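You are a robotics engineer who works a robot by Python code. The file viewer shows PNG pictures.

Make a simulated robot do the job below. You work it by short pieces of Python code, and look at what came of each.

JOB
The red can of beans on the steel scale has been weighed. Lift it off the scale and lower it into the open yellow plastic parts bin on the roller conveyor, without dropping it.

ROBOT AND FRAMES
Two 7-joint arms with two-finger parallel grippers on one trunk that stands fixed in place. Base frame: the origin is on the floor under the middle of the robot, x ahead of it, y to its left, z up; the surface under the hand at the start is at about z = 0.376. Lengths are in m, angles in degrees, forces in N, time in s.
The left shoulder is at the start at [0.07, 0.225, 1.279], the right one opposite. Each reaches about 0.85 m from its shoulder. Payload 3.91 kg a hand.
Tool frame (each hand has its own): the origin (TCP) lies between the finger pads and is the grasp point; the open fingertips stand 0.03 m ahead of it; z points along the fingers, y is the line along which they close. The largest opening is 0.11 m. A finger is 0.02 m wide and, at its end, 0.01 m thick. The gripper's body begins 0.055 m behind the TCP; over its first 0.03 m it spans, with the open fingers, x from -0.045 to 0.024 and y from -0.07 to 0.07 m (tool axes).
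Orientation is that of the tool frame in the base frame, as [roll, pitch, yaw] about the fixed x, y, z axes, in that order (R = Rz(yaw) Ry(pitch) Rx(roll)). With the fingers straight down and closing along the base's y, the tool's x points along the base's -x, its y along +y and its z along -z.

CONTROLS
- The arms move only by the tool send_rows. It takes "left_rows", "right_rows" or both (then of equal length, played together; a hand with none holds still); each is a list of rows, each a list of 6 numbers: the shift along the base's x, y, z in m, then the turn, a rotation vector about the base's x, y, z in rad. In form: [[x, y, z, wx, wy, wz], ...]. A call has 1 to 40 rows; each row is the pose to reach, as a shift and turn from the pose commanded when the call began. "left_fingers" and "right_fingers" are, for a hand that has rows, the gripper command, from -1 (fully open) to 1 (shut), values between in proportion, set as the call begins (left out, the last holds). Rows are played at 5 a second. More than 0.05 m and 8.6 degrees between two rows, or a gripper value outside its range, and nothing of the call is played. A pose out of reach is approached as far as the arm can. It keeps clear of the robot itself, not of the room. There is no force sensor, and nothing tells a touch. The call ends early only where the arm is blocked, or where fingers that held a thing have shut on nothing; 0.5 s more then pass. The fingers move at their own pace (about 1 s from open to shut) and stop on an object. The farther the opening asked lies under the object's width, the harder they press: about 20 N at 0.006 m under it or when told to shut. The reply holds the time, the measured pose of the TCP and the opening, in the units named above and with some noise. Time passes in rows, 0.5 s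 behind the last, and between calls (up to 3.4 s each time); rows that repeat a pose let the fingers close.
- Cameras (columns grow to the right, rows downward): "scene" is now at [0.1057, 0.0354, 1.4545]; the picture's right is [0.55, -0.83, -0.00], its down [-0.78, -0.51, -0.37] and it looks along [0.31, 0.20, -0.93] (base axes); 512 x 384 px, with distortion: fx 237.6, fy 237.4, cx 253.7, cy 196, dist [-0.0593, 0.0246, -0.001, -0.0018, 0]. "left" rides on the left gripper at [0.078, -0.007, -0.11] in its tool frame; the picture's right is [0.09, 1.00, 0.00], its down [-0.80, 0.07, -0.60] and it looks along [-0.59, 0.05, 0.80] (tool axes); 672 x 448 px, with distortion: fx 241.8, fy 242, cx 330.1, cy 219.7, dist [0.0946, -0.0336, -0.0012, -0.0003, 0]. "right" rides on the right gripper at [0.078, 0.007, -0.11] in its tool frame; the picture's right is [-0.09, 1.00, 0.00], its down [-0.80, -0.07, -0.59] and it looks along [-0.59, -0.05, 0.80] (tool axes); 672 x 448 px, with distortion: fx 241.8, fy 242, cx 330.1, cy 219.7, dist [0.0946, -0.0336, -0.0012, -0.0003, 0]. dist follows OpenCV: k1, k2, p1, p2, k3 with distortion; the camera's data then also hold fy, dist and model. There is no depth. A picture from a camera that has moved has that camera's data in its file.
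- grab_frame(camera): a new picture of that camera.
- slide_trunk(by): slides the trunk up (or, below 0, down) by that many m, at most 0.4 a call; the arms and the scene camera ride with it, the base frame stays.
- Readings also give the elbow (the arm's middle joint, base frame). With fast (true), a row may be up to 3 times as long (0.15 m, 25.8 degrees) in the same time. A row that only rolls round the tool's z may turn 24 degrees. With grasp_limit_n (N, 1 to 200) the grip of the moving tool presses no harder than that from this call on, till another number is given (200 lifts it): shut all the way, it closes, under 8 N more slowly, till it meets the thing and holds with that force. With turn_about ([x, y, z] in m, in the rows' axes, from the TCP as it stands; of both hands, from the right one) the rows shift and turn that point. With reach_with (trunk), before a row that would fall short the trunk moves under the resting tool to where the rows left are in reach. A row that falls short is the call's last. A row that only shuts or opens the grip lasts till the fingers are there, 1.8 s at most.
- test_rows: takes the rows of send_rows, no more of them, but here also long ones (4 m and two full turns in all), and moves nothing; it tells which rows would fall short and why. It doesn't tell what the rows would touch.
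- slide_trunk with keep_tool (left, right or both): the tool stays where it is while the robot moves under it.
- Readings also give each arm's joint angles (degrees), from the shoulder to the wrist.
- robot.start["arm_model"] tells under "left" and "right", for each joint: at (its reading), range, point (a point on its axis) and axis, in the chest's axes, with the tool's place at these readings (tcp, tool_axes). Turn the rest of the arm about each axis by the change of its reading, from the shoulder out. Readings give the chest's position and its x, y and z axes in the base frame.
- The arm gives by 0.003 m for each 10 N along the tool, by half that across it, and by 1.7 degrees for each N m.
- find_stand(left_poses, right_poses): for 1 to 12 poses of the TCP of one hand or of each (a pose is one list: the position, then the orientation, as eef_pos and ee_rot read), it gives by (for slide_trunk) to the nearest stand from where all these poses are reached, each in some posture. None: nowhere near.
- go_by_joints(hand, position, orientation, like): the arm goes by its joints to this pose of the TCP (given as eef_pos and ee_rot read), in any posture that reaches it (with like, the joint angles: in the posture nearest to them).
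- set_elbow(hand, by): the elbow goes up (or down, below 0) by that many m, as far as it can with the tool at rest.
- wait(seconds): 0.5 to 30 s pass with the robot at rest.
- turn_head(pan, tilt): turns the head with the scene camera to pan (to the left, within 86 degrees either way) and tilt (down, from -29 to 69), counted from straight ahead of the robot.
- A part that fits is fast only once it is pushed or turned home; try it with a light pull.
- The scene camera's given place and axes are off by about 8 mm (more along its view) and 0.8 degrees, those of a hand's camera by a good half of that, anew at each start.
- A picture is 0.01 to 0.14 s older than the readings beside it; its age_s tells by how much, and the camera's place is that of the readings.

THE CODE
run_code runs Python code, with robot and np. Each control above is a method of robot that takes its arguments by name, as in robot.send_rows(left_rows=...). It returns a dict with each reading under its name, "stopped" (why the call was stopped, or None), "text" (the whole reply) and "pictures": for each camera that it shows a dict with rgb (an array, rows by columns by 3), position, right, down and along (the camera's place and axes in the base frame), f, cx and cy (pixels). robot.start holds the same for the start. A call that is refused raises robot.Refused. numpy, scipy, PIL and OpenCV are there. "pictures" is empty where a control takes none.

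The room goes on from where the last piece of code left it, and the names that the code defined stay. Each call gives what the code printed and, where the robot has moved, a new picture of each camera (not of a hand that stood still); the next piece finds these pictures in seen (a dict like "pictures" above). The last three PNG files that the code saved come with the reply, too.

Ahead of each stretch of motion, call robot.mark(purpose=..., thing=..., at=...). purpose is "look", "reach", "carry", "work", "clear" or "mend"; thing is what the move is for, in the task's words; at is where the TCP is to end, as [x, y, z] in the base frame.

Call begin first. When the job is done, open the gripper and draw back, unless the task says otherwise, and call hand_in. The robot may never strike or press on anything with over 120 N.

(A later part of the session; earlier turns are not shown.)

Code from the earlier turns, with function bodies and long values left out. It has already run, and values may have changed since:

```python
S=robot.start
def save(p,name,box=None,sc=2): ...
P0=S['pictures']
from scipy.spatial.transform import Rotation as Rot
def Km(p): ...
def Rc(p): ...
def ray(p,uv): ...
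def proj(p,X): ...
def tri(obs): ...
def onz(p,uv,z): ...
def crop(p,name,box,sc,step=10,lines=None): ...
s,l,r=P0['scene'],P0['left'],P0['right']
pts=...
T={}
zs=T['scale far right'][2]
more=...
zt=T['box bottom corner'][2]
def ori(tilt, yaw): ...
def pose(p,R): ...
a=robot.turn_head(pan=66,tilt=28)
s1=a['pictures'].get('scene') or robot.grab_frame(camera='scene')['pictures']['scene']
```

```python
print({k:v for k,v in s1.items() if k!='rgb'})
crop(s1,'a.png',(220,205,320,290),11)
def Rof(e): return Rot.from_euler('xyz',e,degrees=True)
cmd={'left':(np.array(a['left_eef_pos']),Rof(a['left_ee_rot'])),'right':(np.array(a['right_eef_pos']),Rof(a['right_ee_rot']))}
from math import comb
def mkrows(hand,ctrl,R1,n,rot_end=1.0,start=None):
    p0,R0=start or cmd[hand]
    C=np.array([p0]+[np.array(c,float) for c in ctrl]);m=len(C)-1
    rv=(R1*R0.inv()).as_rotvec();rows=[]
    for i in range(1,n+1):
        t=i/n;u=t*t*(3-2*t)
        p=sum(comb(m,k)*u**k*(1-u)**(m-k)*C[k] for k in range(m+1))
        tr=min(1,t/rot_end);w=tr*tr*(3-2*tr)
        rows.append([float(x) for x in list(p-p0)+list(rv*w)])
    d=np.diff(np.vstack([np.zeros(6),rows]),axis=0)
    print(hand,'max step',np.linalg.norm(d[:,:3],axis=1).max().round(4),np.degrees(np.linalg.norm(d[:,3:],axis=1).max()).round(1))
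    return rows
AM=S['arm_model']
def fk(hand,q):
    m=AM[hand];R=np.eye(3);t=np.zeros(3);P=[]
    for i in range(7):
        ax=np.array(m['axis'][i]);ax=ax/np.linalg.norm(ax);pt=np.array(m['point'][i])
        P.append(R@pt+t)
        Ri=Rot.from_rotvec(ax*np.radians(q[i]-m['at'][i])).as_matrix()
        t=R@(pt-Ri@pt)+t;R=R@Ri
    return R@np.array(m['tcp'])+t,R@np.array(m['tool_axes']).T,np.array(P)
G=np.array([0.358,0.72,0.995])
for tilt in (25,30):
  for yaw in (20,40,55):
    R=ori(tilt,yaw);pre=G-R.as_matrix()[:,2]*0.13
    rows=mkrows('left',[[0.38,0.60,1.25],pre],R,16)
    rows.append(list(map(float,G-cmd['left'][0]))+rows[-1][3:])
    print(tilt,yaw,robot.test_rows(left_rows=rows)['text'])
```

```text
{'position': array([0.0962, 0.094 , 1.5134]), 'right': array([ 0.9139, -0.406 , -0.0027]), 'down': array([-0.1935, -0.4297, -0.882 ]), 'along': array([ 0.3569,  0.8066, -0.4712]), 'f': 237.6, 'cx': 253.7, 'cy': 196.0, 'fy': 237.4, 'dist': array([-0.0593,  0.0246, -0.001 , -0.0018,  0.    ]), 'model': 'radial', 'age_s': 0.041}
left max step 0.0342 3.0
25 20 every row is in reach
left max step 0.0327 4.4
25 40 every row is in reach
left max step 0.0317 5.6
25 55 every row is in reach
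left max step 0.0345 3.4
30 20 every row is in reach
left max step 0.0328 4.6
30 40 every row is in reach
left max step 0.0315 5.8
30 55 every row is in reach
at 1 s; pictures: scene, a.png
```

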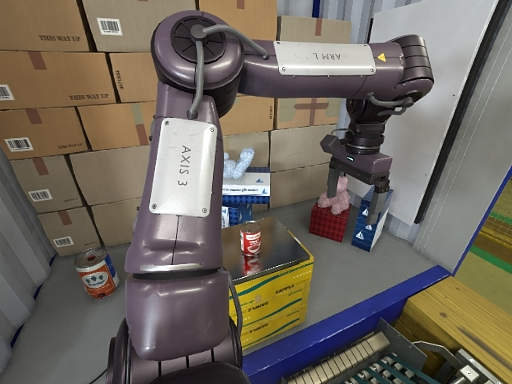

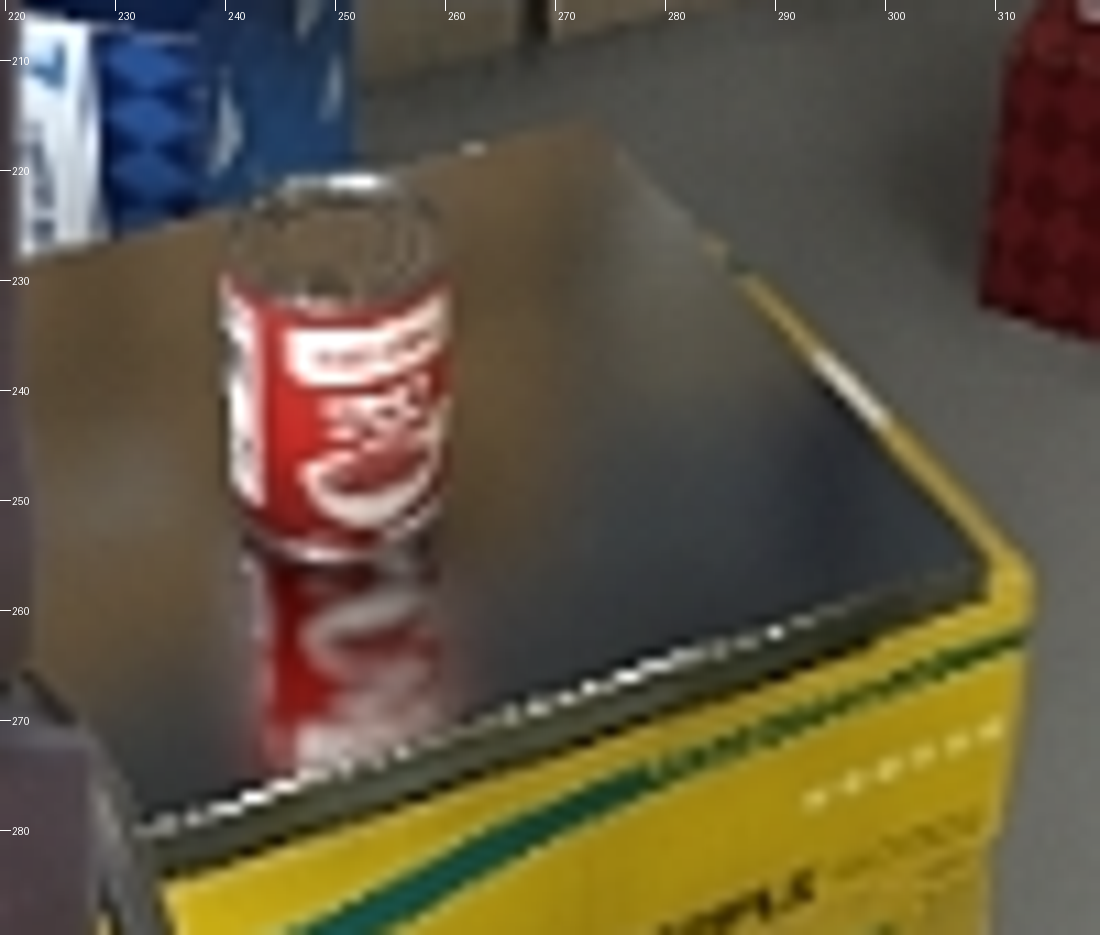

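```python
print(tri([(s,(95,53)),(l,(611,33)),(s1,(249.7,226.3))]))
print(tri([(s,(181,63)),(l,(431,149)),(s1,(309,255.5))]))
print(tri([(s,(120,30.5)),(l,(579,161)),(s1,(273.5,215.5))]))
from scipy.optimize import least_squares
rng=np.array(AM['left']['range'])
def ik(p,R,dz,q0):
    CA=np.array(S['chest axes']).T;cp=np.array(S['chest position'])+[0,0,dz]
    def f(q):
        x,Rm,_=fk('left',q)
        return np.r_[(CA@x+cp-p)*1000,Rot.from_matrix(CA@Rm@R.as_matrix().T).as_rotvec()*300,0.5*((q-rng.mean(1))/(np.diff(rng)[:,0]/2))**3]
    o=least_squares(f,np.clip(q0,rng[:,0]+.1,rng[:,1]-.1),bounds=(rng[:,0],rng[:,1]))
    return o.x.round(0),np.linalg.norm(o.fun[:6]).round(1),(CA@fk('left',o.x)[2][3]+cp).round(2)
for tilt in (22,26,30):
  for yaw in (0,-15,-30):
    for dz in (-0.5,-0.58):
        print(tilt,yaw,dz,*ik(np.array([0.595,-0.095,0.5]),ori(tilt,yaw),dz,S['left_joint angles']))
print(ik(G,ori(27,40),0,S['left_joint angles']))
for tilt in (25,30):
  for yawb in (-10,-20):
    R=ori(tilt,40);pre=G-R.as_matrix()[:,2]*0.13
    rows=mkrows('left',[[0.38,0.60,1.25],pre],R,12)
    def rw(p,R): return [float(x) for x in np.r_[np.array(p)-cmd['left'][0],(R*cmd['left'][1].inv()).as_rotvec()]]
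    rows+=[rw(G,R),rw(G+[0,0,0.07],R),rw([0.52,0.5,1.08],ori(tilt,25)),rw([0.58,0.2,1.08],ori(tilt,5)),rw([0.595,-0.095,1.08],ori(tilt,yawb)),rw([0.595,-0.095,1.02],ori(tilt,yawb))]
    n=len(rows);rr=[[0,-0.35*min(1,(i+1)/12),0,0,0,0] for i in range(n)]
    print(tilt,yawb,robot.test_rows(left_rows=rows,right_rows=rr)['text'])
```

```text
(array([0.3582, 0.7184, 1.0252]), [array([-3.2, -2.2]), array([-3.2,  2.5]), array([0.3, 1.7])])
(array([0.544 , 0.6136, 0.9103]), [array([-1.7, -1. ]), array([-2.8,  2.6]), array([-0.8,  1. ])])
(array([0.5419, 0.8857, 0.9257]), [array([-2.3, -1.7]), array([-5.1,  1.8]), array([-0.5,  0.8])])
22 0 -0.5 [-66. 147.  61. 110. -44.  -7. 162.] 189.7 [0.31 0.37 0.88]
22 0 -0.58 [-66. 147.  71. 108. -53.  -4. 163.] 172.3 [0.31 0.37 0.8 ]
22 -15 -0.5 [-66. 147.  60. 109. -40.  -5. 148.] 176.0 [0.31 0.37 0.88]
22 -15 -0.58 [-66. 147.  70. 107. -49.  -2. 148.] 157.3 [0.31 0.37 0.8 ]
22 -30 -0.5 [-66. 147.  59. 108. -36.  -2. 134.] 165.1 [0.31 0.37 0.88]
22 -30 -0.58 [-66. 147.  69. 106. -46.   1. 134.] 145.3 [0.31 0.37 0.8 ]
26 0 -0.5 [-66. 147.  60. 111. -43. -11. 161.] 187.1 [0.31 0.37 0.88]
26 0 -0.58 [-66. 147.  70. 109. -52.  -8. 162.] 168.8 [0.31 0.37 0.8 ]
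26 -15 -0.5 [-66. 147.  59. 110. -38.  -9. 147.] 170.9 [0.31 0.37 0.88]
26 -15 -0.58 [-66. 147.  69. 108. -47.  -6. 148.] 151.2 [0.31 0.37 0.8 ]
26 -30 -0.5 [-66. 147.  58. 109. -34.  -5. 133.] 158.2 [0.31 0.37 0.88]
26 -30 -0.58 [-66. 147.  68. 107. -43.  -2. 134.] 137.0 [0.31 0.37 0.8 ]
30 0 -0.5 [-66. 147.  60. 112. -41. -14. 160.] 184.9 [0.31 0.37 0.88]
30 0 -0.58 [-66. 147.  70. 110. -51. -12. 162.] 165.8 [0.31 0.37 0.8 ]
30 -15 -0.5 [-66. 147.  58. 111. -36. -12. 146.] 166.5 [0.31 0.37 0.88]
30 -15 -0.58 [-66. 147.  68. 109. -46.  -9. 148.] 145.5 [0.31 0.37 0.8 ]
30 -30 -0.5 [-66. 147.  57. 110. -31.  -8. 132.] 151.9 [0.31 0.37 0.88]
30 -30 -0.58 [-66. 147.  67. 108. -41.  -5. 134.] 129.3 [0.31 0.37 0.8 ]
(array([ 48., 106., -71.,  84., -44.,   2., 116.]), np.float64(0.0), array([0.03, 0.52, 1.33]))
left max step 0.0436 5.8
25 -10 right hand would fall short: row 5, 6, 7, 8, 9, 10, 11, 12, 13, 14, 15, 16, 17, 18 (row 5: joint 1, 3, 7 at its end (1 is at the shoulder); short by 0.031 m and 0.0 degrees; another posture of the arm reaches the last pose; with reach_with the robot looks for a place from which the rows are in reach)
left max step 0.0436 5.8
25 -20 right hand would fall short: row 5, 6, 7, 8, 9, 10, 11, 12, 13, 14, 15, 16, 17, 18 (row 5: joint 1, 3, 7 at its end (1 is at the shoulder); short by 0.031 m and 0.0 degrees; another posture of the arm reaches the last pose; with reach_with the robot looks for a place from which the rows are in reach)
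left max step 0.0436 6.2
30 -10 right hand would fall short: row 5, 6, 7, 8, 9, 10, 11, 12, 13, 14, 15, 16, 17, 18 (row 5: joint 1, 3, 7 at its end (1 is at the shoulder); short by 0.031 m and 0.0 degrees; another posture of the arm reaches the last pose; with reach_with the robot looks for a place from which the rows are in reach)
left max step 0.0436 6.2
30 -20 right hand would fall short: row 5, 6, 7, 8, 9, 10, 11, 12, 13, 14, 15, 16, 17, 18 (row 5: joint 1, 3, 7 at its end (1 is at the shoulder); short by 0.031 m and 0.0 degrees; another posture of the arm reaches the last pose; with reach_with the robot looks for a place from which the rows are in reach)
at 1 s; pictures: scene
```

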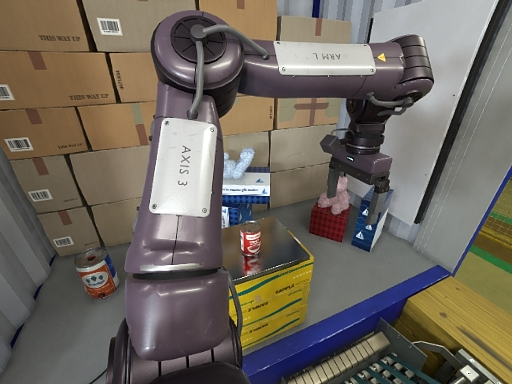

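```python
for tilt in (25,30):
  for yaw in (0,-15,-30):
    for dz in (-0.5,-0.58):
        print(tilt,yaw,dz,*ik(np.array([0.595,-0.095,0.5]),ori(tilt,yaw),dz,[100,10,-100,50,0,0,90]))
tilt=28;yawb=-20
R=ori(tilt,40);pre=G-R.as_matrix()[:,2]*0.13
rows=mkrows('left',[[0.38,0.60,1.25],pre],R,12)
rows+=[rw(G,R),rw(G+[0,0,0.07],R),rw([0.52,0.5,1.08],ori(tilt,25)),rw([0.58,0.2,1.08],ori(tilt,5)),rw([0.595,-0.095,1.08],ori(tilt,yawb)),rw([0.595,-0.095,1.02],ori(tilt,yawb))]
print('left only',robot.test_rows(left_rows=rows)['text'])
for d,w in [([0,-0.35,0],-0.6),([0,-0.35,0],0.6),([0.05,-0.35,0],-0.8),([0.05,-0.33,0],-0.4)]:
    rr=[[float(x)*min(1,(i+1)/12) for x in d+[0,0,w]] for i in range(len(rows))]
    print(d,w,robot.test_rows(left_rows=rows,right_rows=rr)['text'])
```

```text
25 0 -0.5 [ 86.  -8. -90.  55. -76. -26. 149.] 0.0 [0.36 0.17 0.76]
25 0 -0.58 [ 104.   -9. -103.   60.  -75.   -4.  160.] 0.0 [0.36 0.16 0.77]
25 -15 -0.5 [ 87.  -2. -92.  62. -69. -20. 136.] 0.0 [0.37 0.19 0.76]
25 -15 -0.58 [ 103.   -3. -102.   66.  -70.   -3.  145.] 0.0 [0.36 0.19 0.76]
25 -30 -0.5 [ 88.   2. -94.  66. -64. -14. 121.] 0.0 [0.37 0.22 0.77]
25 -30 -0.58 [ 103.    1. -101.   69.  -65.   -0.  130.] 0.0 [0.36 0.21 0.76]
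30 0 -0.5 [ 41.  -9. -42.  74. -21. -89.  63.] 0.0 [0.27 0.16 0.57]
30 0 -0.58 [ 102.   -7. -100.   65.  -75.  -13.  161.] 0.0 [0.36 0.17 0.76]
30 -15 -0.5 [ 80.   1. -84.  67. -69. -33. 132.] 0.0 [0.37 0.21 0.73]
30 -15 -0.58 [100.   0. -98.  71. -69. -13. 146.] 0.0 [0.37 0.21 0.75]
30 -30 -0.5 [ 82.   6. -87.  71. -62. -24. 117.] 0.0 [0.37 0.24 0.74]
30 -30 -0.58 [ 99.   5. -97.  75. -64.  -9. 129.] 0.0 [0.37 0.23 0.74]
left max step 0.0436 6.0
left only every row is in reach
[0, -0.35, 0] -0.6 right hand would fall short: row 7, 8, 9, 10, 11, 12, 13, 14, 15, 16, 17, 18 (row 7: joint 3, 7 at its end (1 is at the shoulder); short by 0.02 m and 2.0 degrees; another posture of the arm reaches the last pose; with reach_with the robot looks for a place from which the rows are in reach)
[0, -0.35, 0] 0.6 right hand would fall short: row 3, 4, 5, 6, 7, 8, 9, 10, 11, 12, 13, 14, 15, 16, 17, 18 (row 3: joint 1, 3, 7 at its end (1 is at the shoulder); short by 0.005 m and 1.0 degrees; another posture of the arm reaches the last pose; with reach_with the robot looks for a place from which the rows are in reach)
[0.05, -0.35, 0] -0.8 right hand would fall short: row 8, 9, 10, 11, 12, 13, 14, 15, 16, 17, 18 (row 8: joint 3, 7 at its end (1 is at the shoulder); short by 0.026 m and 3.0 degrees; another posture of the arm reaches the last pose; with reach_with the robot looks for a place from which the rows are in reach)
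[0.05, -0.33, 0] -0.4 right hand would fall short: row 6, 7, 8, 9, 10, 11, 12, 13, 14, 15, 16, 17, 18 (row 6: joint 3, 7 at its end (1 is at the shoulder); short by 0.023 m and 1.0 degrees; another posture of the arm reaches the last pose; with reach_with the robot looks for a place from which the rows are in reach)
at 1 s; pictures: scene
```

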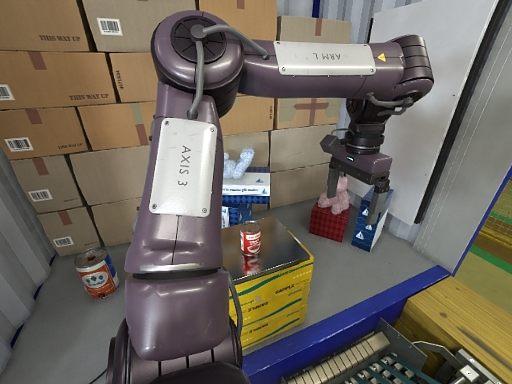

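```python
q0=np.array(a['right_joint angles']);x0,R0,_=fk('right',q0)
for dq in [[0,30,0,-15,0,0,15],[-10,35,0,-10,10,-10,15],[0,15,0,-35,0,-10,20],[-15,25,5,-25,10,-15,20]]:
    x,Rm,P=fk('right',q0+dq)
    w=Rot.from_matrix(Rm@R0.T).as_rotvec()
    print(dq,(x-x0).round(3),w.round(2),Rm[:,2].round(2),P[3].round(2))
    rr=[[float(v)*min(1,(i+1)/12) for v in np.r_[x-x0,w]] for i in range(len(rows))]
    print(robot.test_rows(left_rows=rows,right_rows=rr)['text'])
for p,Rr in [([0.42,-0.33,1.16],ori(15,-45)),([0.42,-0.33,1.12],ori(0,-45)),([0.44,-0.35,1.17],ori(25,-55)),([0.38,-0.33,1.17],ori(20,-65))]:
    rr=mkrows('right',[p],Rr,12);rr+= [rr[-1]]*(len(rows)-12)
    print(p,robot.test_rows(left_rows=rows,right_rows=rr)['text'])
```

```text
[0, 30, 0, -15, 0, 0, 15] [ 0.136 -0.118  0.13 ] [ 0.57 -0.   -0.8 ] [ 0.21  0.48 -0.85] [ 0.22 -0.43  0.16]
every row is in reach
[-10, 35, 0, -10, 10, -10, 15] [ 0.159 -0.113  0.061] [ 0.65 -0.02 -0.78] [ 0.25  0.53 -0.81] [ 0.23 -0.45  0.12]
every row is in reach
[0, 15, 0, -35, 0, -10, 20] [ 0.231 -0.099  0.197] [ 0.62 -0.26 -1.  ] [ 0.48  0.36 -0.8 ] [ 0.25 -0.36  0.2 ]
every row is in reach
[-15, 25, 5, -25, 10, -15, 20] [ 0.234 -0.091  0.093] [ 0.72 -0.1  -0.94] [ 0.38  0.51 -0.77] [ 0.27 -0.41  0.13]
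every row is in reach
right max step 0.0404 5.9
[0.42, -0.33, 1.16] every row is in reach
right max step 0.0409 5.6
[0.42, -0.33, 1.12] right hand would fall short: row 9, 10, 11, 12, 13, 14, 15, 16, 17, 18 (row 9: joint 3, 7 at its end (1 is at the shoulder); short by 0.033 m and 4.0 degrees; another posture of the arm reaches the last pose; with reach_with the robot looks for a place from which the rows are in reach)
right max step 0.0432 7.4
[0.44, -0.35, 1.17] every row is in reach
right max step 0.04 8.4
[0.38, -0.33, 1.17] right hand would fall short: row 12, 13, 14, 15, 16, 17, 18 (row 12: joint 3, 5 at its end (1 is at the shoulder); short by 0.006 m and 1.0 degrees; another posture of the arm reaches the last pose; with reach_with the robot looks for a place from which the rows are in reach)
at 1 s; pictures: scene
```

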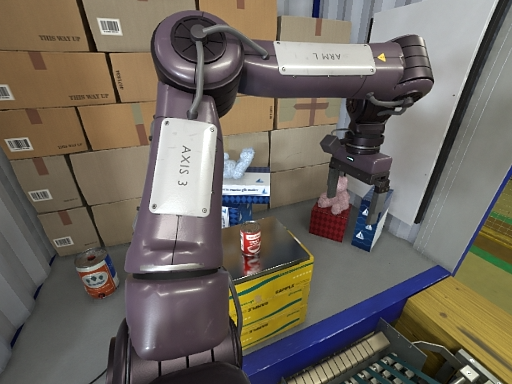

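```python
def send(left=None,right=None,**kw):
    args=dict(kw)
    if left is not None: args['left_rows']=left
    if right is not None: args['right_rows']=right
    o=robot.send_rows(**args)
    for h,rs in(('left',left),('right',right)):
        if rs is not None:
            if o['stopped']: cmd[h]=(np.array(o[h+'_eef_pos']),Rof(o[h+'_ee_rot']))
            else: cmd[h]=(cmd[h][0]+np.array(rs[-1][:3]),Rot.from_rotvec(rs[-1][3:])*cmd[h][1])
    print(o['stopped']);print(o['text']);print('cmd',cmd['left'][0].round(4),cmd['left'][1].as_euler('xyz',degrees=True).round(1))
    return o
TILT=28
Rg=ori(TILT,40);pre=G-Rg.as_matrix()[:,2]*0.12
robot.mark(purpose='reach',thing='red can of beans',at=[float(v) for v in pre])
o1=send(left=mkrows('left',[G-Rg.as_matrix()[:,2]*0.22+[0.03,-0.02,0],pre],Rg,16,rot_end=0.9))
```

```text
left max step 0.0375 5.0
None
clock: 5.8
left_eef_pos: [0.3147, 0.6824, 1.103]
left_ee_rot: [179.4, 27.9, -140.3]
left_grip_width: 0.1101
left_joint angles: [42.7, 126.4, -60.9, 102.6, -47.6, 8.0, 123.3]
left_elbow: [-0.0331, 0.4768, 1.4058]
right_eef_pos: [0.3758, -0.0072, 1.1741]
right_ee_rot: [-179.9, -0.2, 180.0]
right_grip_width: 0.1099
right_joint angles: [138.5, 15.7, -109.0, 112.6, -66.5, 41.0, -172.3]
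right_elbow: [0.2712, -0.2893, 1.4968]
left joints allow a turn about the tool's z of: [320.0, -50.0]
trunk travel left (down, up): [-0.774, 0.166]
chest position: [0.0034, 0.0028, 1.2789]
chest axes: [[1.0, 0.0, -0.0023], [0.0, 1.0, -0.0023], [0.0023, 0.0023, 1.0]]
head pan, tilt: [66.1, 27.9]
cmd [0.3148 0.6838 1.101 ] [ 180.   28. -140.]
at 6 s; pictures: scene, left
```

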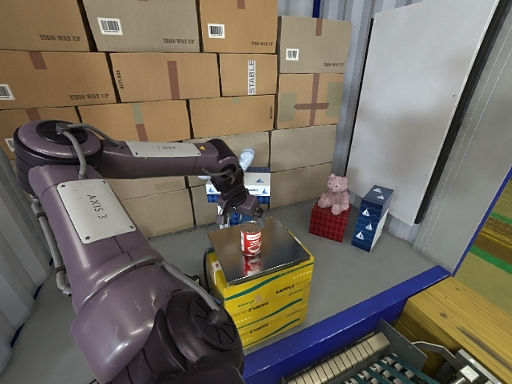

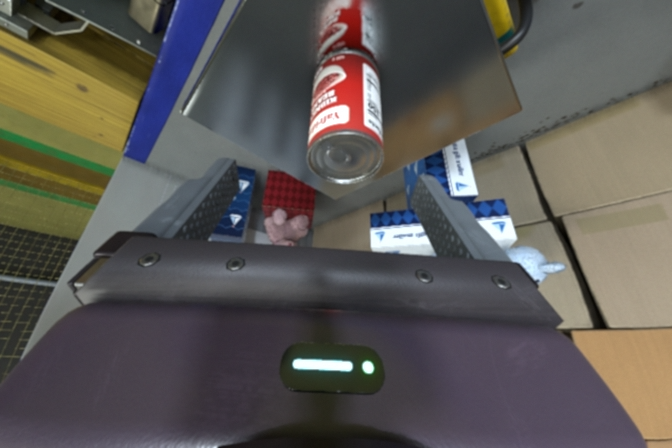

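```python
g1=robot.grab_frame(camera='left');l1=g1['pictures']['left'];s2=seen['scene']
print(g1['text'])
crop(l1,'a.png',(280,35,410,205),7)
save(l1,'b.png',sc=2.3)
crop(s2,'c.png',(190,150,330,300),7)
```

```text
taken
at 6 s; pictures: a.png, b.png, c.png
```

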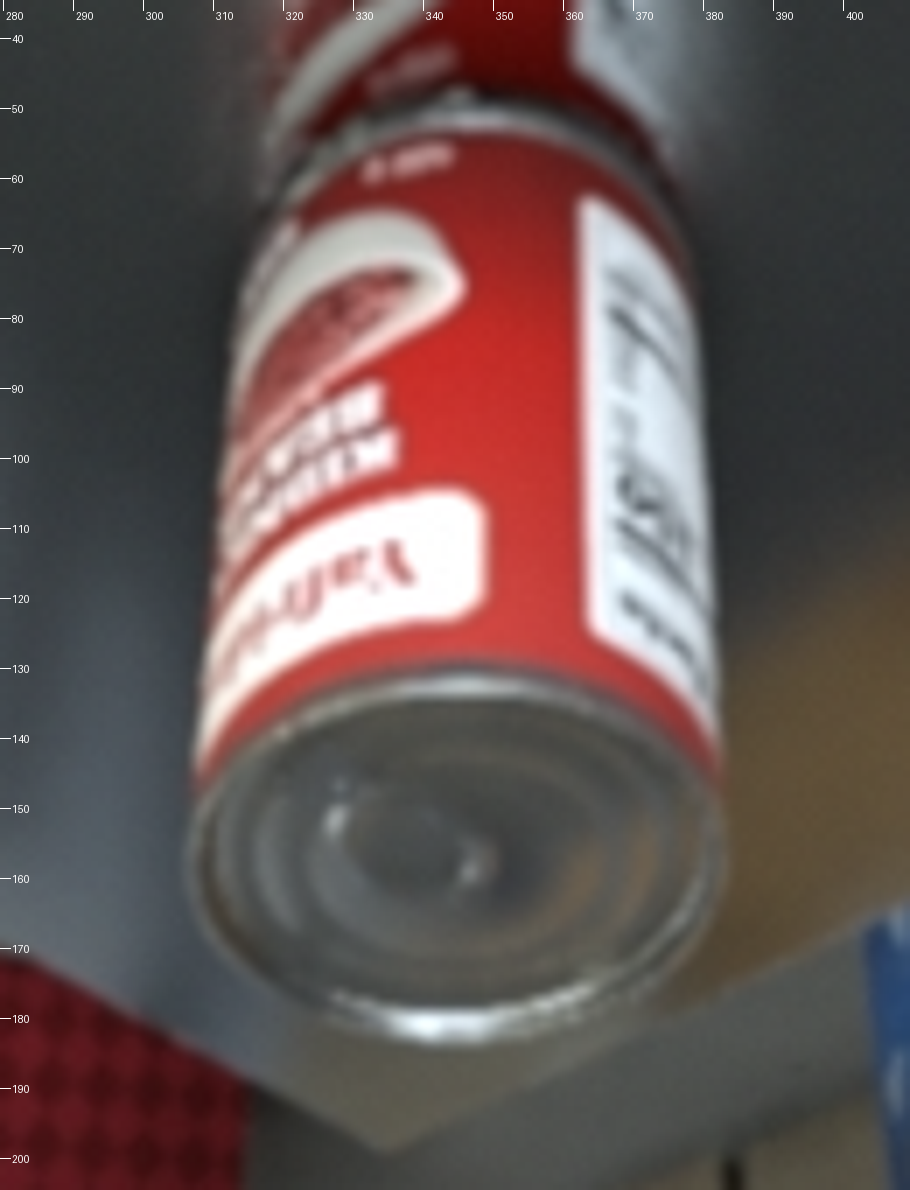

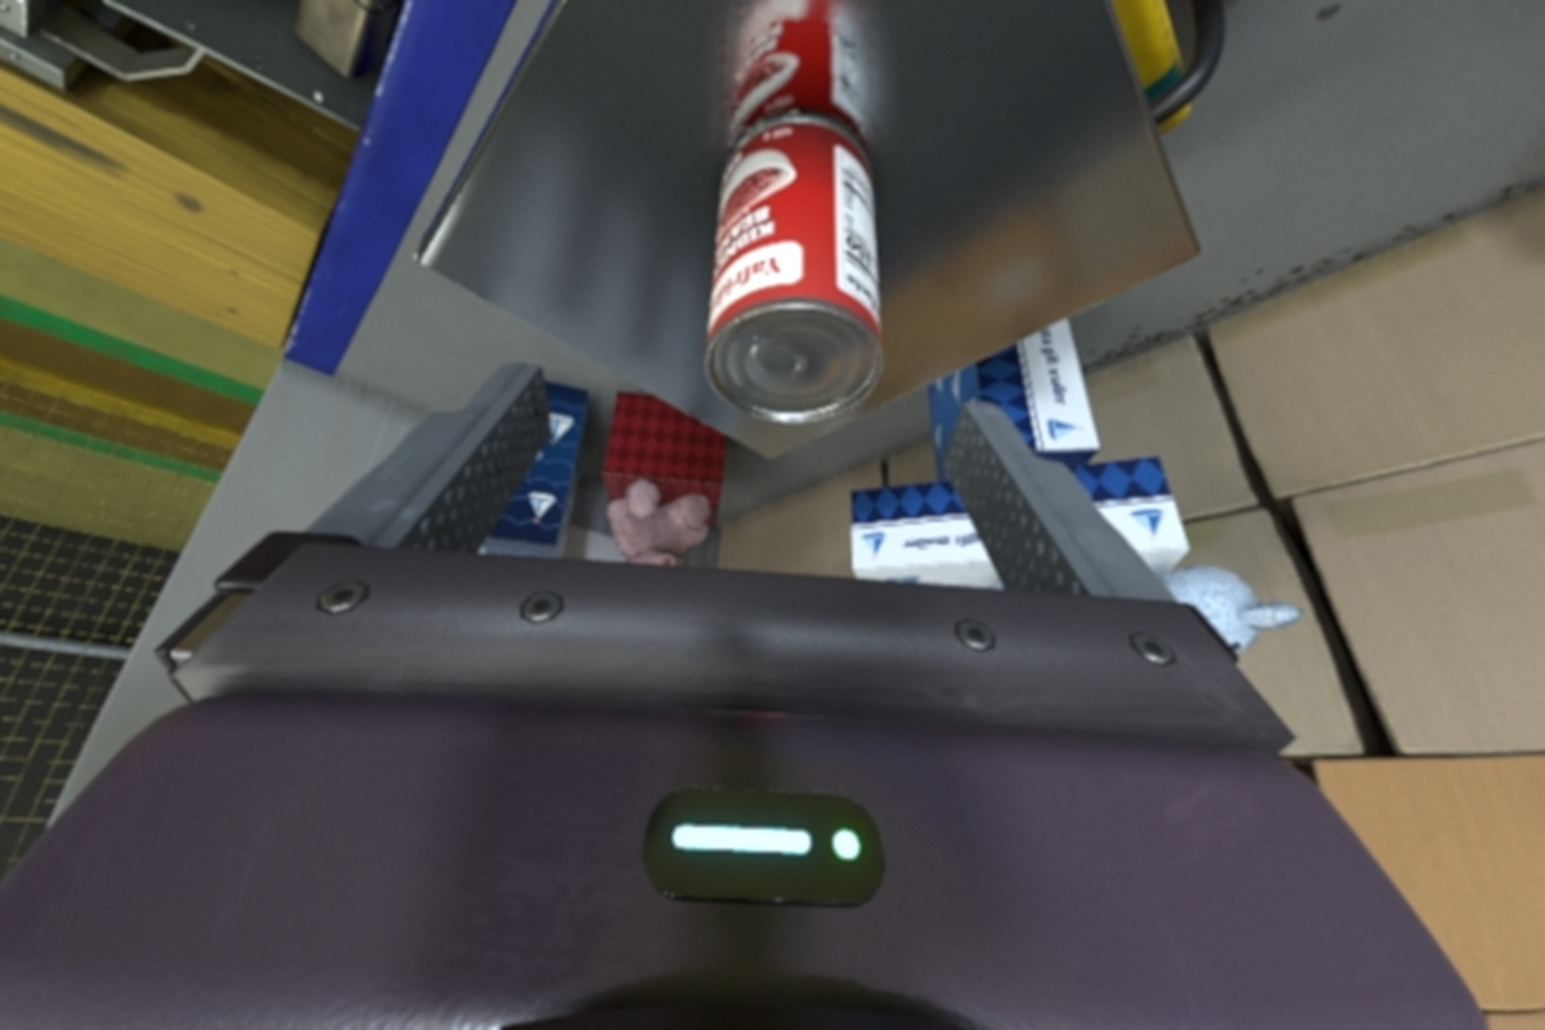

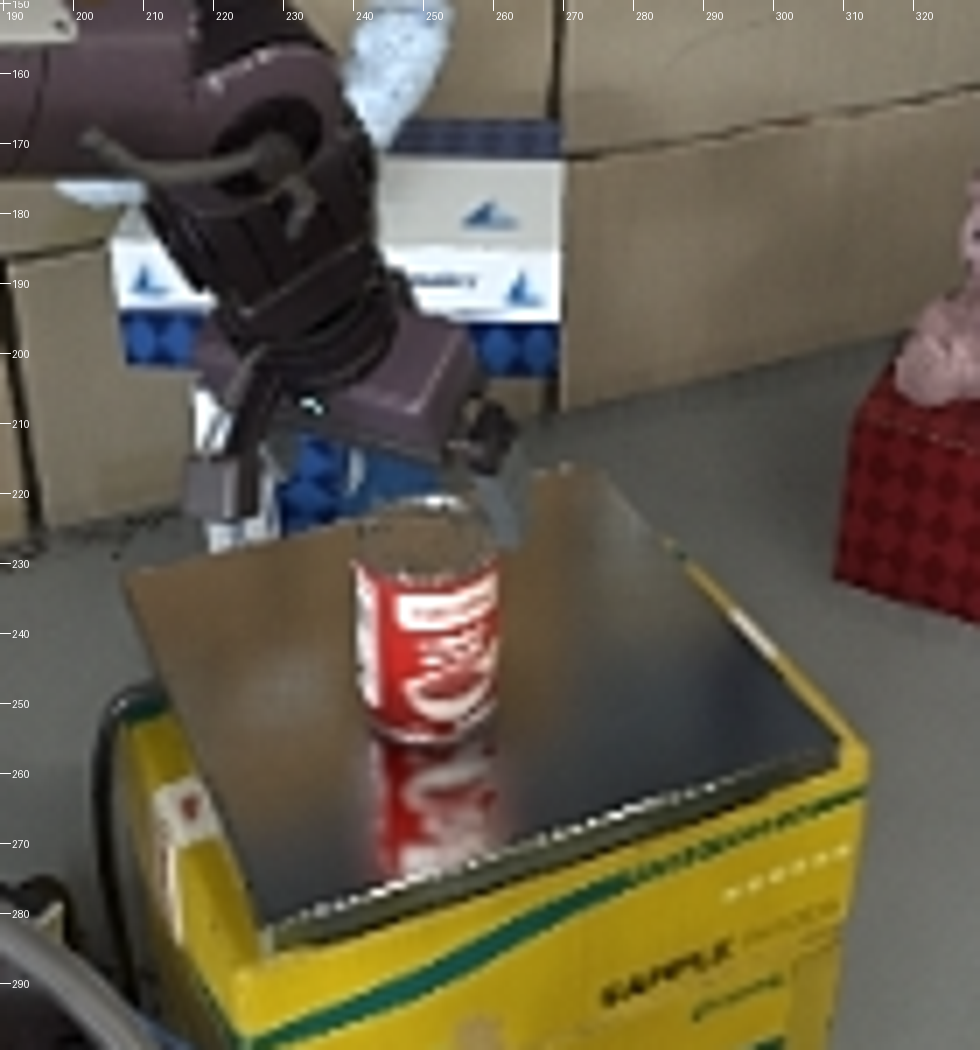

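```python
V={'s':('scene',s),'s1':('scene',s1),'s2':('scene',s2),'l':('left',l),'l1':('left',l1),'r':('right',r)}
nm={id(v[1]):k for k,v in V.items()}
OB={}
for k,o in {**pts,**more}.items():
    if k in('lip near','can top','red box corner','red box corner2','bin bot near-right'):continue
    OB[k]=[(nm[id(p)],uv) for p,uv in o]
q23=lambda x,y:(x/2.3-.28,y/2.3-.28)
q3=lambda x,y:(x/3-.33,y/3-.33)
OB['scale far right']+=[('s1',(309,255.5)),('l1',q23(424,262))]
OB['scale far left']+=[('s1',(273.5,215.5)),('l1',(334.5,199.5))]
OB['scale near left']=[('s2',(207,231.3)),('l1',q23(1199,252))]
OB['scale near right']=[('s2',(227.5,282)),('s',(111,128))]
OB['knot']=[('s',q3(945,233)),('s1',q3(1329,944)),('l1',q23(188,202))]
OB['red box c']=[('s',q3(650,130)),('s1',q3(1028,727)),('l1',q23(618,392)),('r',q23(1322,570))]
OB['white block']+=[('s1',q3(1409,1113))]
OB['box spot']=[('s',(155,131.3)),('l',(454,24)),('s1',q3(776,894))]
RIM=[('l1',1,uv) for uv in[(346,131),(306.3,157),(383.3,157),(344,183.5),(318,138.5),(372,138.5),(318,175.5),(372,176)]]+[('l',1,uv) for uv in[(581.5,50),(600,70),(633,57.5),(651,25),(641,2),(600,13)]]+[('l1',0,uv) for uv in[(347,49.3),(363,52.5),(325,56.5)]]+[('l',0,uv) for uv in[(526.5,42),(531,58)]]+[('s1',1,uv) for uv in[(250,220.5),(239.5,226.5),(260,226.5),(249.5,232)]]+[('s1',0,(250,255.7))]+[('s',1,uv) for uv in [(94,43.5),(81,55),(93,62),(108,50)]]+[('s',0,(114,92.7))]
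def adj(p,d):
    q=dict(p);R=Rc(p);q['position']=np.array(p['position'])+R.T@d[:3]
    R2=Rot.from_rotvec(d[3:]).as_matrix()@R;q['right'],q['down'],q['along']=R2;return q
CI={'scene':0,'left':1,'right':2}
def BA(extra=None):
    keys=list(OB);X0=[tri([(V[v][1],uv) for v,uv in OB[k]])[0] for k in keys]
    sig=np.r_[[.005,.005,.008],[.009]*3,[.003]*3,[.005]*3,[.003]*3,[.005]*3]
    vk=list(V)
    x0=np.r_[np.zeros(18),[.358,.72,.91,1.02,.0375],np.ravel(X0),np.zeros(6*len(vk))]
    def un(x):
        dv=x[-6*len(vk):].reshape(-1,6)
        C={v:adj(V[v][1],x[6*CI[V[v][0]]:6*CI[V[v][0]]+6]+dv[i]) for i,v in enumerate(vk)}
        return C,x[18:23],dict(zip(keys,x[23:23+3*len(keys)].reshape(-1,3))),dv
    def f(x):
        C,c,X,dv=un(x);e=[x[:18]/sig,(dv/np.r_[[.0007]*3,[.0015]*3]).ravel()]
        for k in keys:
            for v,uv in OB[k]: e.append((proj(C[v],X[k])[0]-uv)/0.7)
        for v,top,uv in RIM:
            P=onz(C[v],uv,c[2+top]);d=P[:2]-c[:2];P[:2]=c[:2]+d/np.linalg.norm(d)*c[4]
            e.append((proj(C[v],P)[0]-uv)/0.8)
        e.append([(X[k][2]-c[2])/.001 for k in keys if k.startswith('scale')])
        zb=[X[k][2] for k in keys if k.startswith('bin top')];e.append((np.array(zb)-np.mean(zb))/.002)
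        if extra:e.append(extra(C,c,X))
        return np.concatenate(e)
    o=least_squares(f,x0,loss='soft_l1',x_scale=0.01)
    C,c,X,dv=un(o.x)
    cov=np.linalg.inv(o.jac.T@o.jac);sd=np.sqrt(np.diag(cov))
    print('rms',np.sqrt(np.mean(o.fun**2)),'\ncams',o.x[:18].reshape(3,6).round(4),'\ncan',c.round(4),sd[18:23].round(4))
    for i,k in enumerate(keys):print(k,X[k].round(4),sd[23+3*i:26+3*i].round(4))
    return C,c,X,o.x[:18].reshape(3,6)
C,can,X,DC=BA()
Rl=Rof(o1['left_ee_rot']).as_matrix();pl=np.array(o1['left_eef_pos'])
L=[pl+np.array([[-.01,y,-.02],[-.01,y,.03],[.01,y,.03],[.01,y,-.02]])@Rl.T for y in(-.055,.055)]
th=np.linspace(0,2*np.pi,60)
circ=lambda c,z,r:np.c_[c[0]+r*np.cos(th),c[1]+r*np.sin(th),np.full(60,z)]
crop(C['l1'],'a.png',(170,30,490,260),4,20,L+[circ(can,can[2],can[4]),circ(can,can[3],can[4])])
```

```text
rms 0.5434742763227065 
cams [[ 0.0006  0.0017 -0.0047  0.0052  0.009  -0.    ]
 [ 0.0009  0.0029  0.0024  0.0051  0.0022  0.0036]
 [-0.0005 -0.0013 -0.0043 -0.0001  0.0007 -0.0029]] 
can [0.361  0.7431 0.8988 1.0078 0.0378] [0.0022 0.0038 0.0037 0.0032 0.0005]
scale far right [0.5485 0.6244 0.898 ] [0.0031 0.0035 0.0038]
scale far left [0.5531 0.9195 0.8992] [0.0037 0.0058 0.0038]
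bin top near-left [0.5279 0.0032 0.5151] [0.0048 0.0033 0.0102]
bin top far-left [0.6734 0.0007 0.515 ] [0.0063 0.0036 0.0102]
bin top near-right [ 0.5285 -0.2263  0.5149] [0.0051 0.0046 0.0103]
bin top far-right [ 0.6727 -0.2275  0.5155] [0.0064 0.005  0.0103]
bin bot near-left [ 0.528  -0.0007  0.4009] [0.0052 0.0038 0.0126]
bin floor far right [ 0.6666 -0.205   0.3986] [0.0073 0.0058 0.014 ]
lip far [ 0.6643 -0.227   0.4571] [0.0069 0.0057 0.0129]
white block [1.1415 0.1848 0.3738] [0.0155 0.0048 0.0169]
far rail end [1.2189 0.2577 0.3756] [0.0163 0.0054 0.0163]
near rail end [0.4183 0.2075 0.3973] [0.0041 0.0035 0.0121]
box bottom corner [0.6079 0.6591 0.4122] [0.006  0.0074 0.0126]
plate far right [1.1755 0.0467 0.3845] [0.0159 0.0052 0.0166]
plate near right [0.4251 0.051  0.3823] [0.0044 0.0036 0.013 ]
plate near left [0.4249 0.141  0.3783] [0.0043 0.0035 0.0127]
red tab [ 1.1952 -0.9985  0.4028] [0.0227 0.0282 0.0237]
scale near left [0.2324 0.9205 0.8988] [0.0021 0.0059 0.0038]
scale near right [0.2298 0.6251 0.8988] [0.0027 0.0043 0.0038]
knot [1.2897 0.3889 0.3991] [0.0129 0.0054 0.0109]
red box c [1.2153 1.0738 0.3972] [0.0162 0.0138 0.0138]
box spot [0.3539 0.6555 0.7214] [0.0027 0.0052 0.0073]
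at 6 s; pictures: a.png
```

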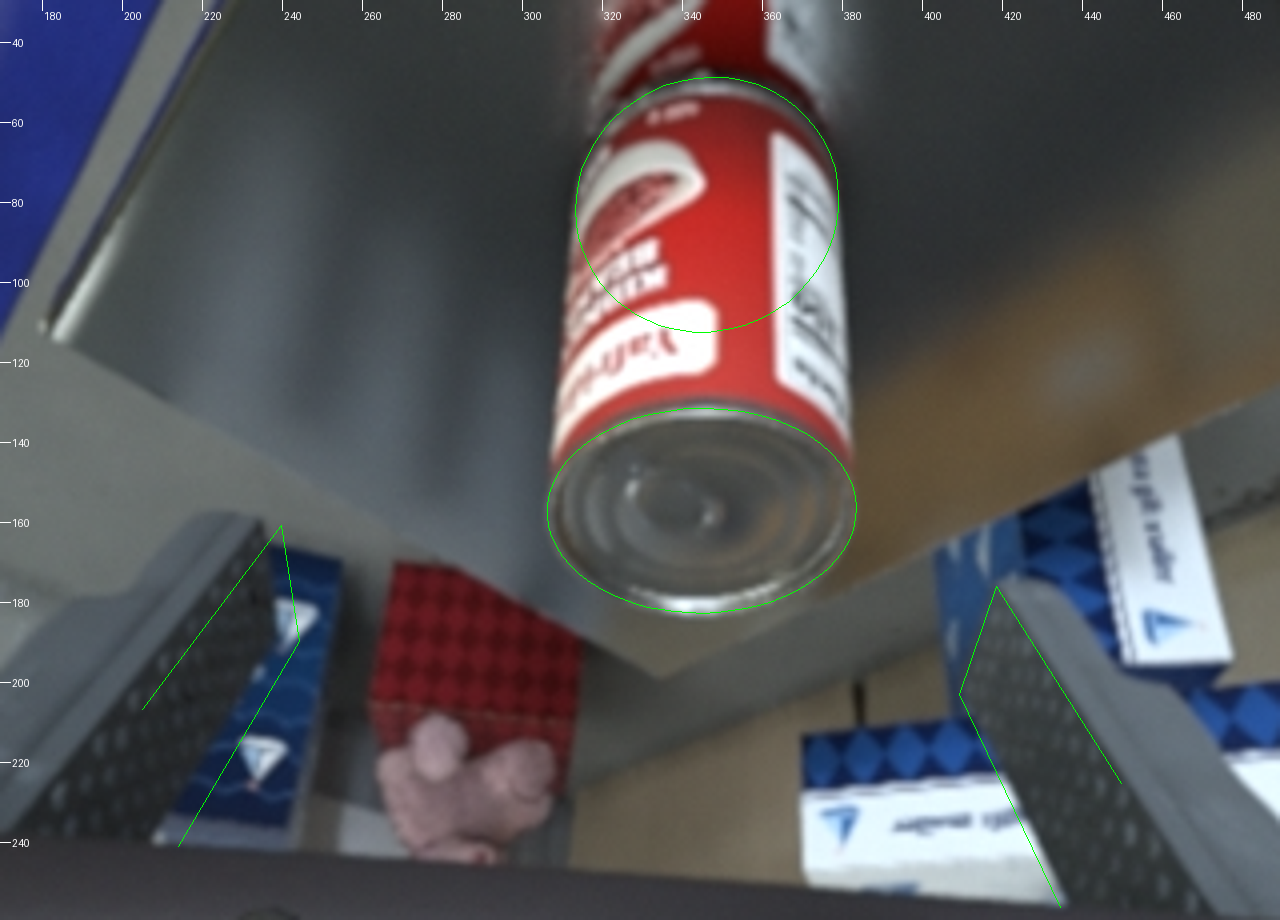

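```python
tips=np.array([[.01,-.055,.03],[-.01,-.055,.03],[.01,.055,.03],[-.01,.055,.03]]);tuv=np.array([[235.3,159.5],[238.5,187.5],[418.5,175.5],[410.5,201.5]])
Rs=Rof(S['left_ee_rot']).as_matrix();ps=np.array(S['left_eef_pos'])
print('cam in tool',Rs.T@(l['position']-ps),Rl.T@(l1['position']-pl),Rl.T@(seen['left']['position']-pl))
print(Rc(l)@Rs,Rc(l1)@Rl)
def ex(C,c,X):
    return np.r_[((proj(C['l1'],pl+tips@Rl.T)-tuv)/2).ravel(),((proj(C['l'],ps+tips@Rs.T)-tuv)/2).ravel()]
C,can,X,DC=BA(ex)
print(ex(C,can,X).round(1)*2)
```

```text
cam in tool [ 0.0772     -0.00678393 -0.10997699] [ 0.0782371  -0.00654952 -0.10984293] [ 0.0782371  -0.00654952 -0.10984293]
[[ 0.0873      0.99619707 -0.00257739]
 [-0.8019      0.06872822 -0.59364352]
 [-0.5911      0.05390931  0.80471672]] [[ 0.08624413  0.99629389  0.00358045]
 [-0.80226997  0.071575   -0.59275929]
 [-0.59077592  0.04816597  0.80533393]]
rms 0.5624644661049056 
cams [[ 0.0009  0.0018 -0.0033  0.0049  0.0103 -0.0008]
 [ 0.0017  0.0026  0.005   0.0054  0.      0.002 ]
 [-0.0002 -0.0017 -0.0019 -0.0013 -0.0002 -0.0042]] 
can [0.3622 0.7461 0.8966 1.0059 0.0379] [0.0014 0.0017 0.0024 0.0017 0.0004]
scale far right [0.5499 0.6274 0.8957] [0.0024 0.0017 0.0025]
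scale far left [0.5546 0.9234 0.897 ] [0.003  0.0036 0.0026]
bin top near-left [0.5299 0.0045 0.507 ] [0.004  0.0029 0.0077]
bin top far-left [0.6763 0.002  0.5069] [0.0053 0.0031 0.0077]
bin top near-right [ 0.5304 -0.2263  0.5067] [0.0042 0.0045 0.0078]
bin top far-right [ 0.6754 -0.2274  0.5073] [0.0053 0.0048 0.0078]
bin bot near-left [0.5299 0.0009 0.3923] [0.0045 0.0034 0.0104]
bin floor far right [ 0.6696 -0.2049  0.3889] [0.0063 0.0056 0.0117]
lip far [ 0.6672 -0.2271  0.4478] [0.0059 0.0055 0.0105]
white block [1.147  0.1875 0.3655] [0.0143 0.0037 0.0154]
far rail end [1.225  0.2607 0.367 ] [0.0151 0.004  0.0146]
near rail end [0.4194 0.2104 0.3899] [0.0035 0.0026 0.0102]
box bottom corner [0.61   0.6641 0.4063] [0.0052 0.0057 0.0109]
plate far right [1.1814 0.0484 0.3756] [0.0146 0.0046 0.0149]
plate near right [0.4263 0.053  0.3738] [0.0038 0.0032 0.011 ]
plate near left [0.4261 0.1436 0.3703] [0.0036 0.0028 0.0107]
red tab [ 1.2043 -1.008   0.3877] [0.0212 0.0277 0.0218]
scale near left [0.2328 0.9248 0.8966] [0.0014 0.0039 0.0026]
scale near right [0.2301 0.6279 0.8966] [0.0024 0.0032 0.0026]
knot [1.2953 0.3925 0.3918] [0.0121 0.004  0.0096]
red box c [1.2214 1.0815 0.3903] [0.0152 0.0119 0.0124]
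box spot [0.3549 0.6592 0.7177] [0.0022 0.0036 0.0062]
[ 0.8  0.6  2.4  2.2 -0.2  0.  -1.6  1.4 -0.4 -1.4  1.4  0.6 -0.8 -2.
 -2.4 -0.4]
at 6 s; pictures: none, as the robot has not moved
```

```python
TILT=25
Rg=ori(TILT,40);G=np.array([0.362,0.7458,0.9835])
robot.mark(purpose='reach',thing='red can of beans',at=G.tolist())
zt=Rg.as_matrix()[:,2]
o2=send(left=mkrows('left',[G-zt*0.10,G-zt*0.06,G],Rg,9,rot_end=0.6))
l2=robot.grab_frame(camera='left')['pictures']['left']
crop(adj(l2,DC[1]),'a.png',(170,30,490,290),4,20,[circ(can,can[2],can[4]),circ(can,can[3],can[4])])
```

```text
left max step 0.0231 0.8
None
clock: 8.2
left_eef_pos: [0.3602, 0.7446, 0.9831]
left_ee_rot: [-179.8, 24.8, -139.9]
left_grip_width: 0.1101
left_joint angles: [33.5, 103.4, -61.1, 76.3, -42.5, 7.5, 114.9]
left_elbow: [0.0494, 0.5211, 1.3281]
right_eef_pos: [0.376, -0.0053, 1.1756]
right_ee_rot: [-179.8, -0.2, -179.9]
right_grip_width: 0.1099
right_joint angles: [138.5, 15.6, -108.9, 112.7, -66.5, 41.0, -172.1]
right_elbow: [0.2699, -0.2877, 1.4966]
left joints allow a turn about the tool's z of: [360.0, -60.0]
trunk travel left (down, up): [-0.774, 0.166]
chest position: [0.0052, 0.004, 1.2781]
chest axes: [[1.0, 0.0008, -0.0028], [-0.0009, 1.0, -0.0029], [0.0028, 0.0029, 1.0]]
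head pan, tilt: [66.1, 27.9]
cmd [0.362  0.7458 0.9835] [-180.   25. -140.]
at 8 s; pictures: scene, left, a.png
```

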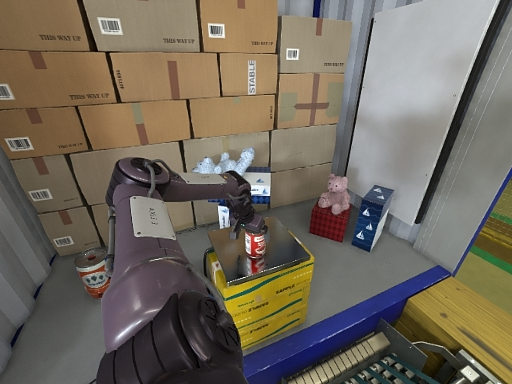

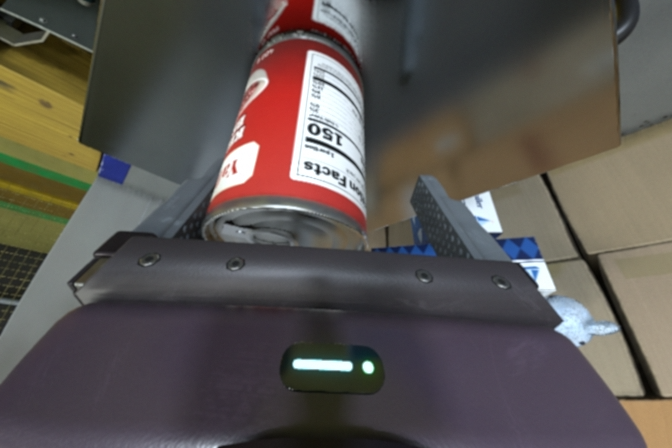

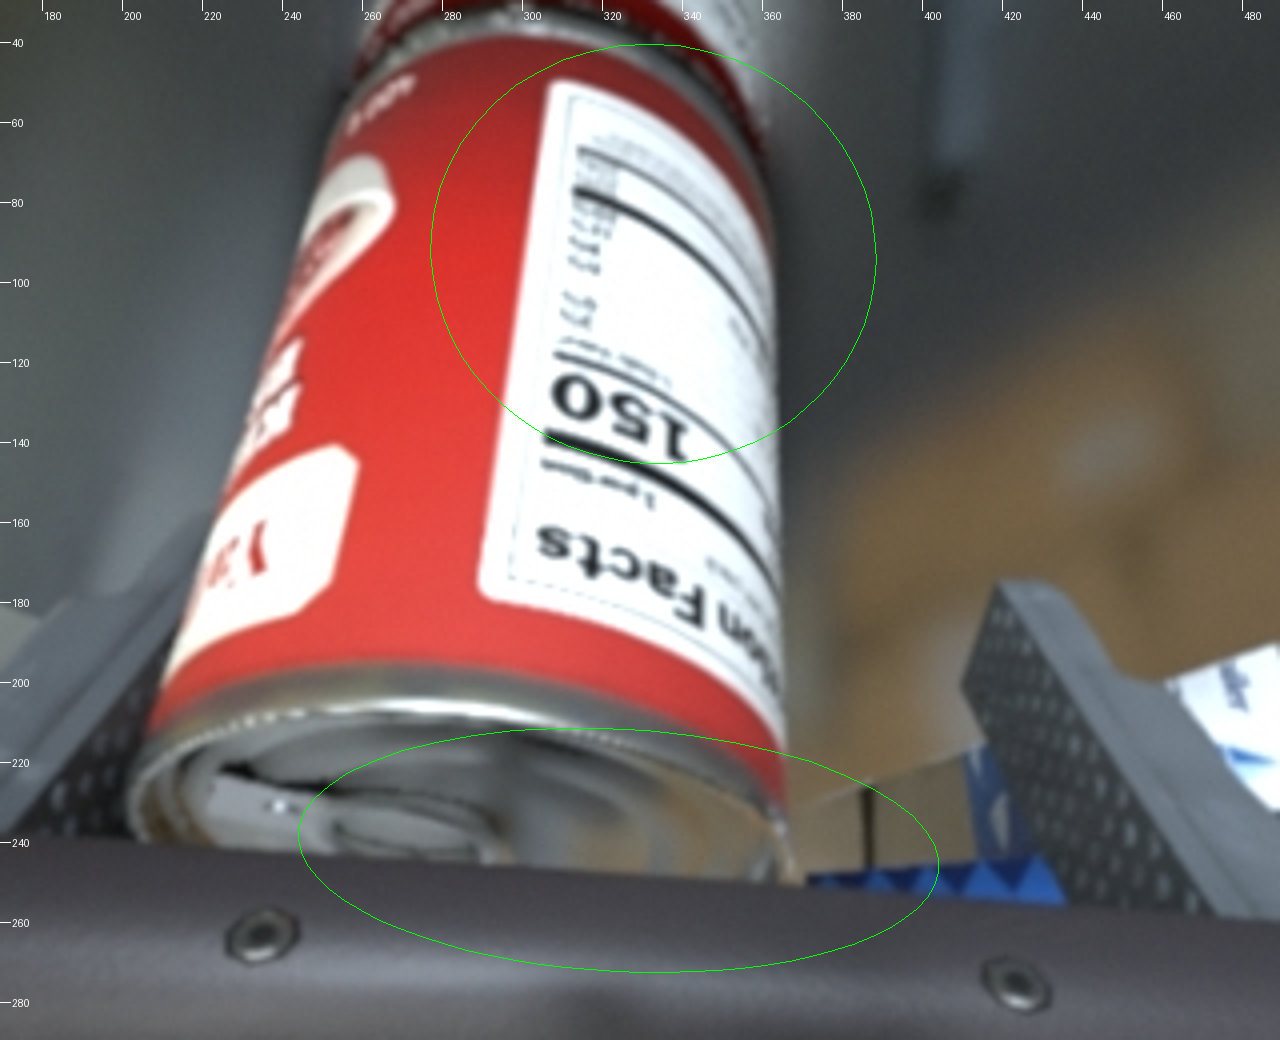

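```python
s3=robot.grab_frame(camera='scene')['pictures']['scene']
l2b=robot.grab_frame(camera='left')['pictures']['left']
sc=np.array([X[k] for k in('scale near right','scale far right','scale far left','scale near left','scale near right')])
cl=[circ(can,can[2],can[4]),circ(can,can[3],can[4])]
dense=lambda P:np.vstack([np.linspace(P[i],P[i+1],20) for i in range(len(P)-1)])
crop(adj(s3,DC[0]),'a.png',(190,170,330,300),7,10,cl+[sc])
crop(adj(l2b,DC[1]),'b.png',(0,0,672,300),2,50,cl+[dense(sc[1:4])])
c2=adj(l2,DC[1])
R2=[(1,uv) for uv in[(200.5,232),(275,205),(240,208),(320,211),(368,245),(350,225)]]+[(0,uv) for uv in[(300,34),(270,41.5),(335,43.5)]]
def f(c):
    e=[]
    for top,uv in R2:
        P=onz(c2,uv,can[2+top]+c[2]);d=P[:2]-c[:2];P[:2]=c[:2]+d/np.linalg.norm(d)*can[4];e+=list(proj(c2,P)[0]-uv)
    return e
o=least_squares(f,[can[0],can[1],0]);print(o.x,np.round(o.fun,1))
print('in tool',Rof(o2['left_ee_rot']).as_matrix().T@(np.r_[o.x[:2],o2['left_eef_pos'][2]]-o2['left_eef_pos']))
```

```text
[3.72006878e-01 7.31717735e-01 1.51088851e-04] [ 0.9  0.2  0.2  0.7 -1.  -0.8 -1.2  1.4 -0.2  0.   0.4 -0.1 -0.1 -1.
  0.1  0.1 -0.2  0.3]
in tool [-0.00066591 -0.01745783  0.00036864]
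at 8 s; pictures: a.png, b.png
```

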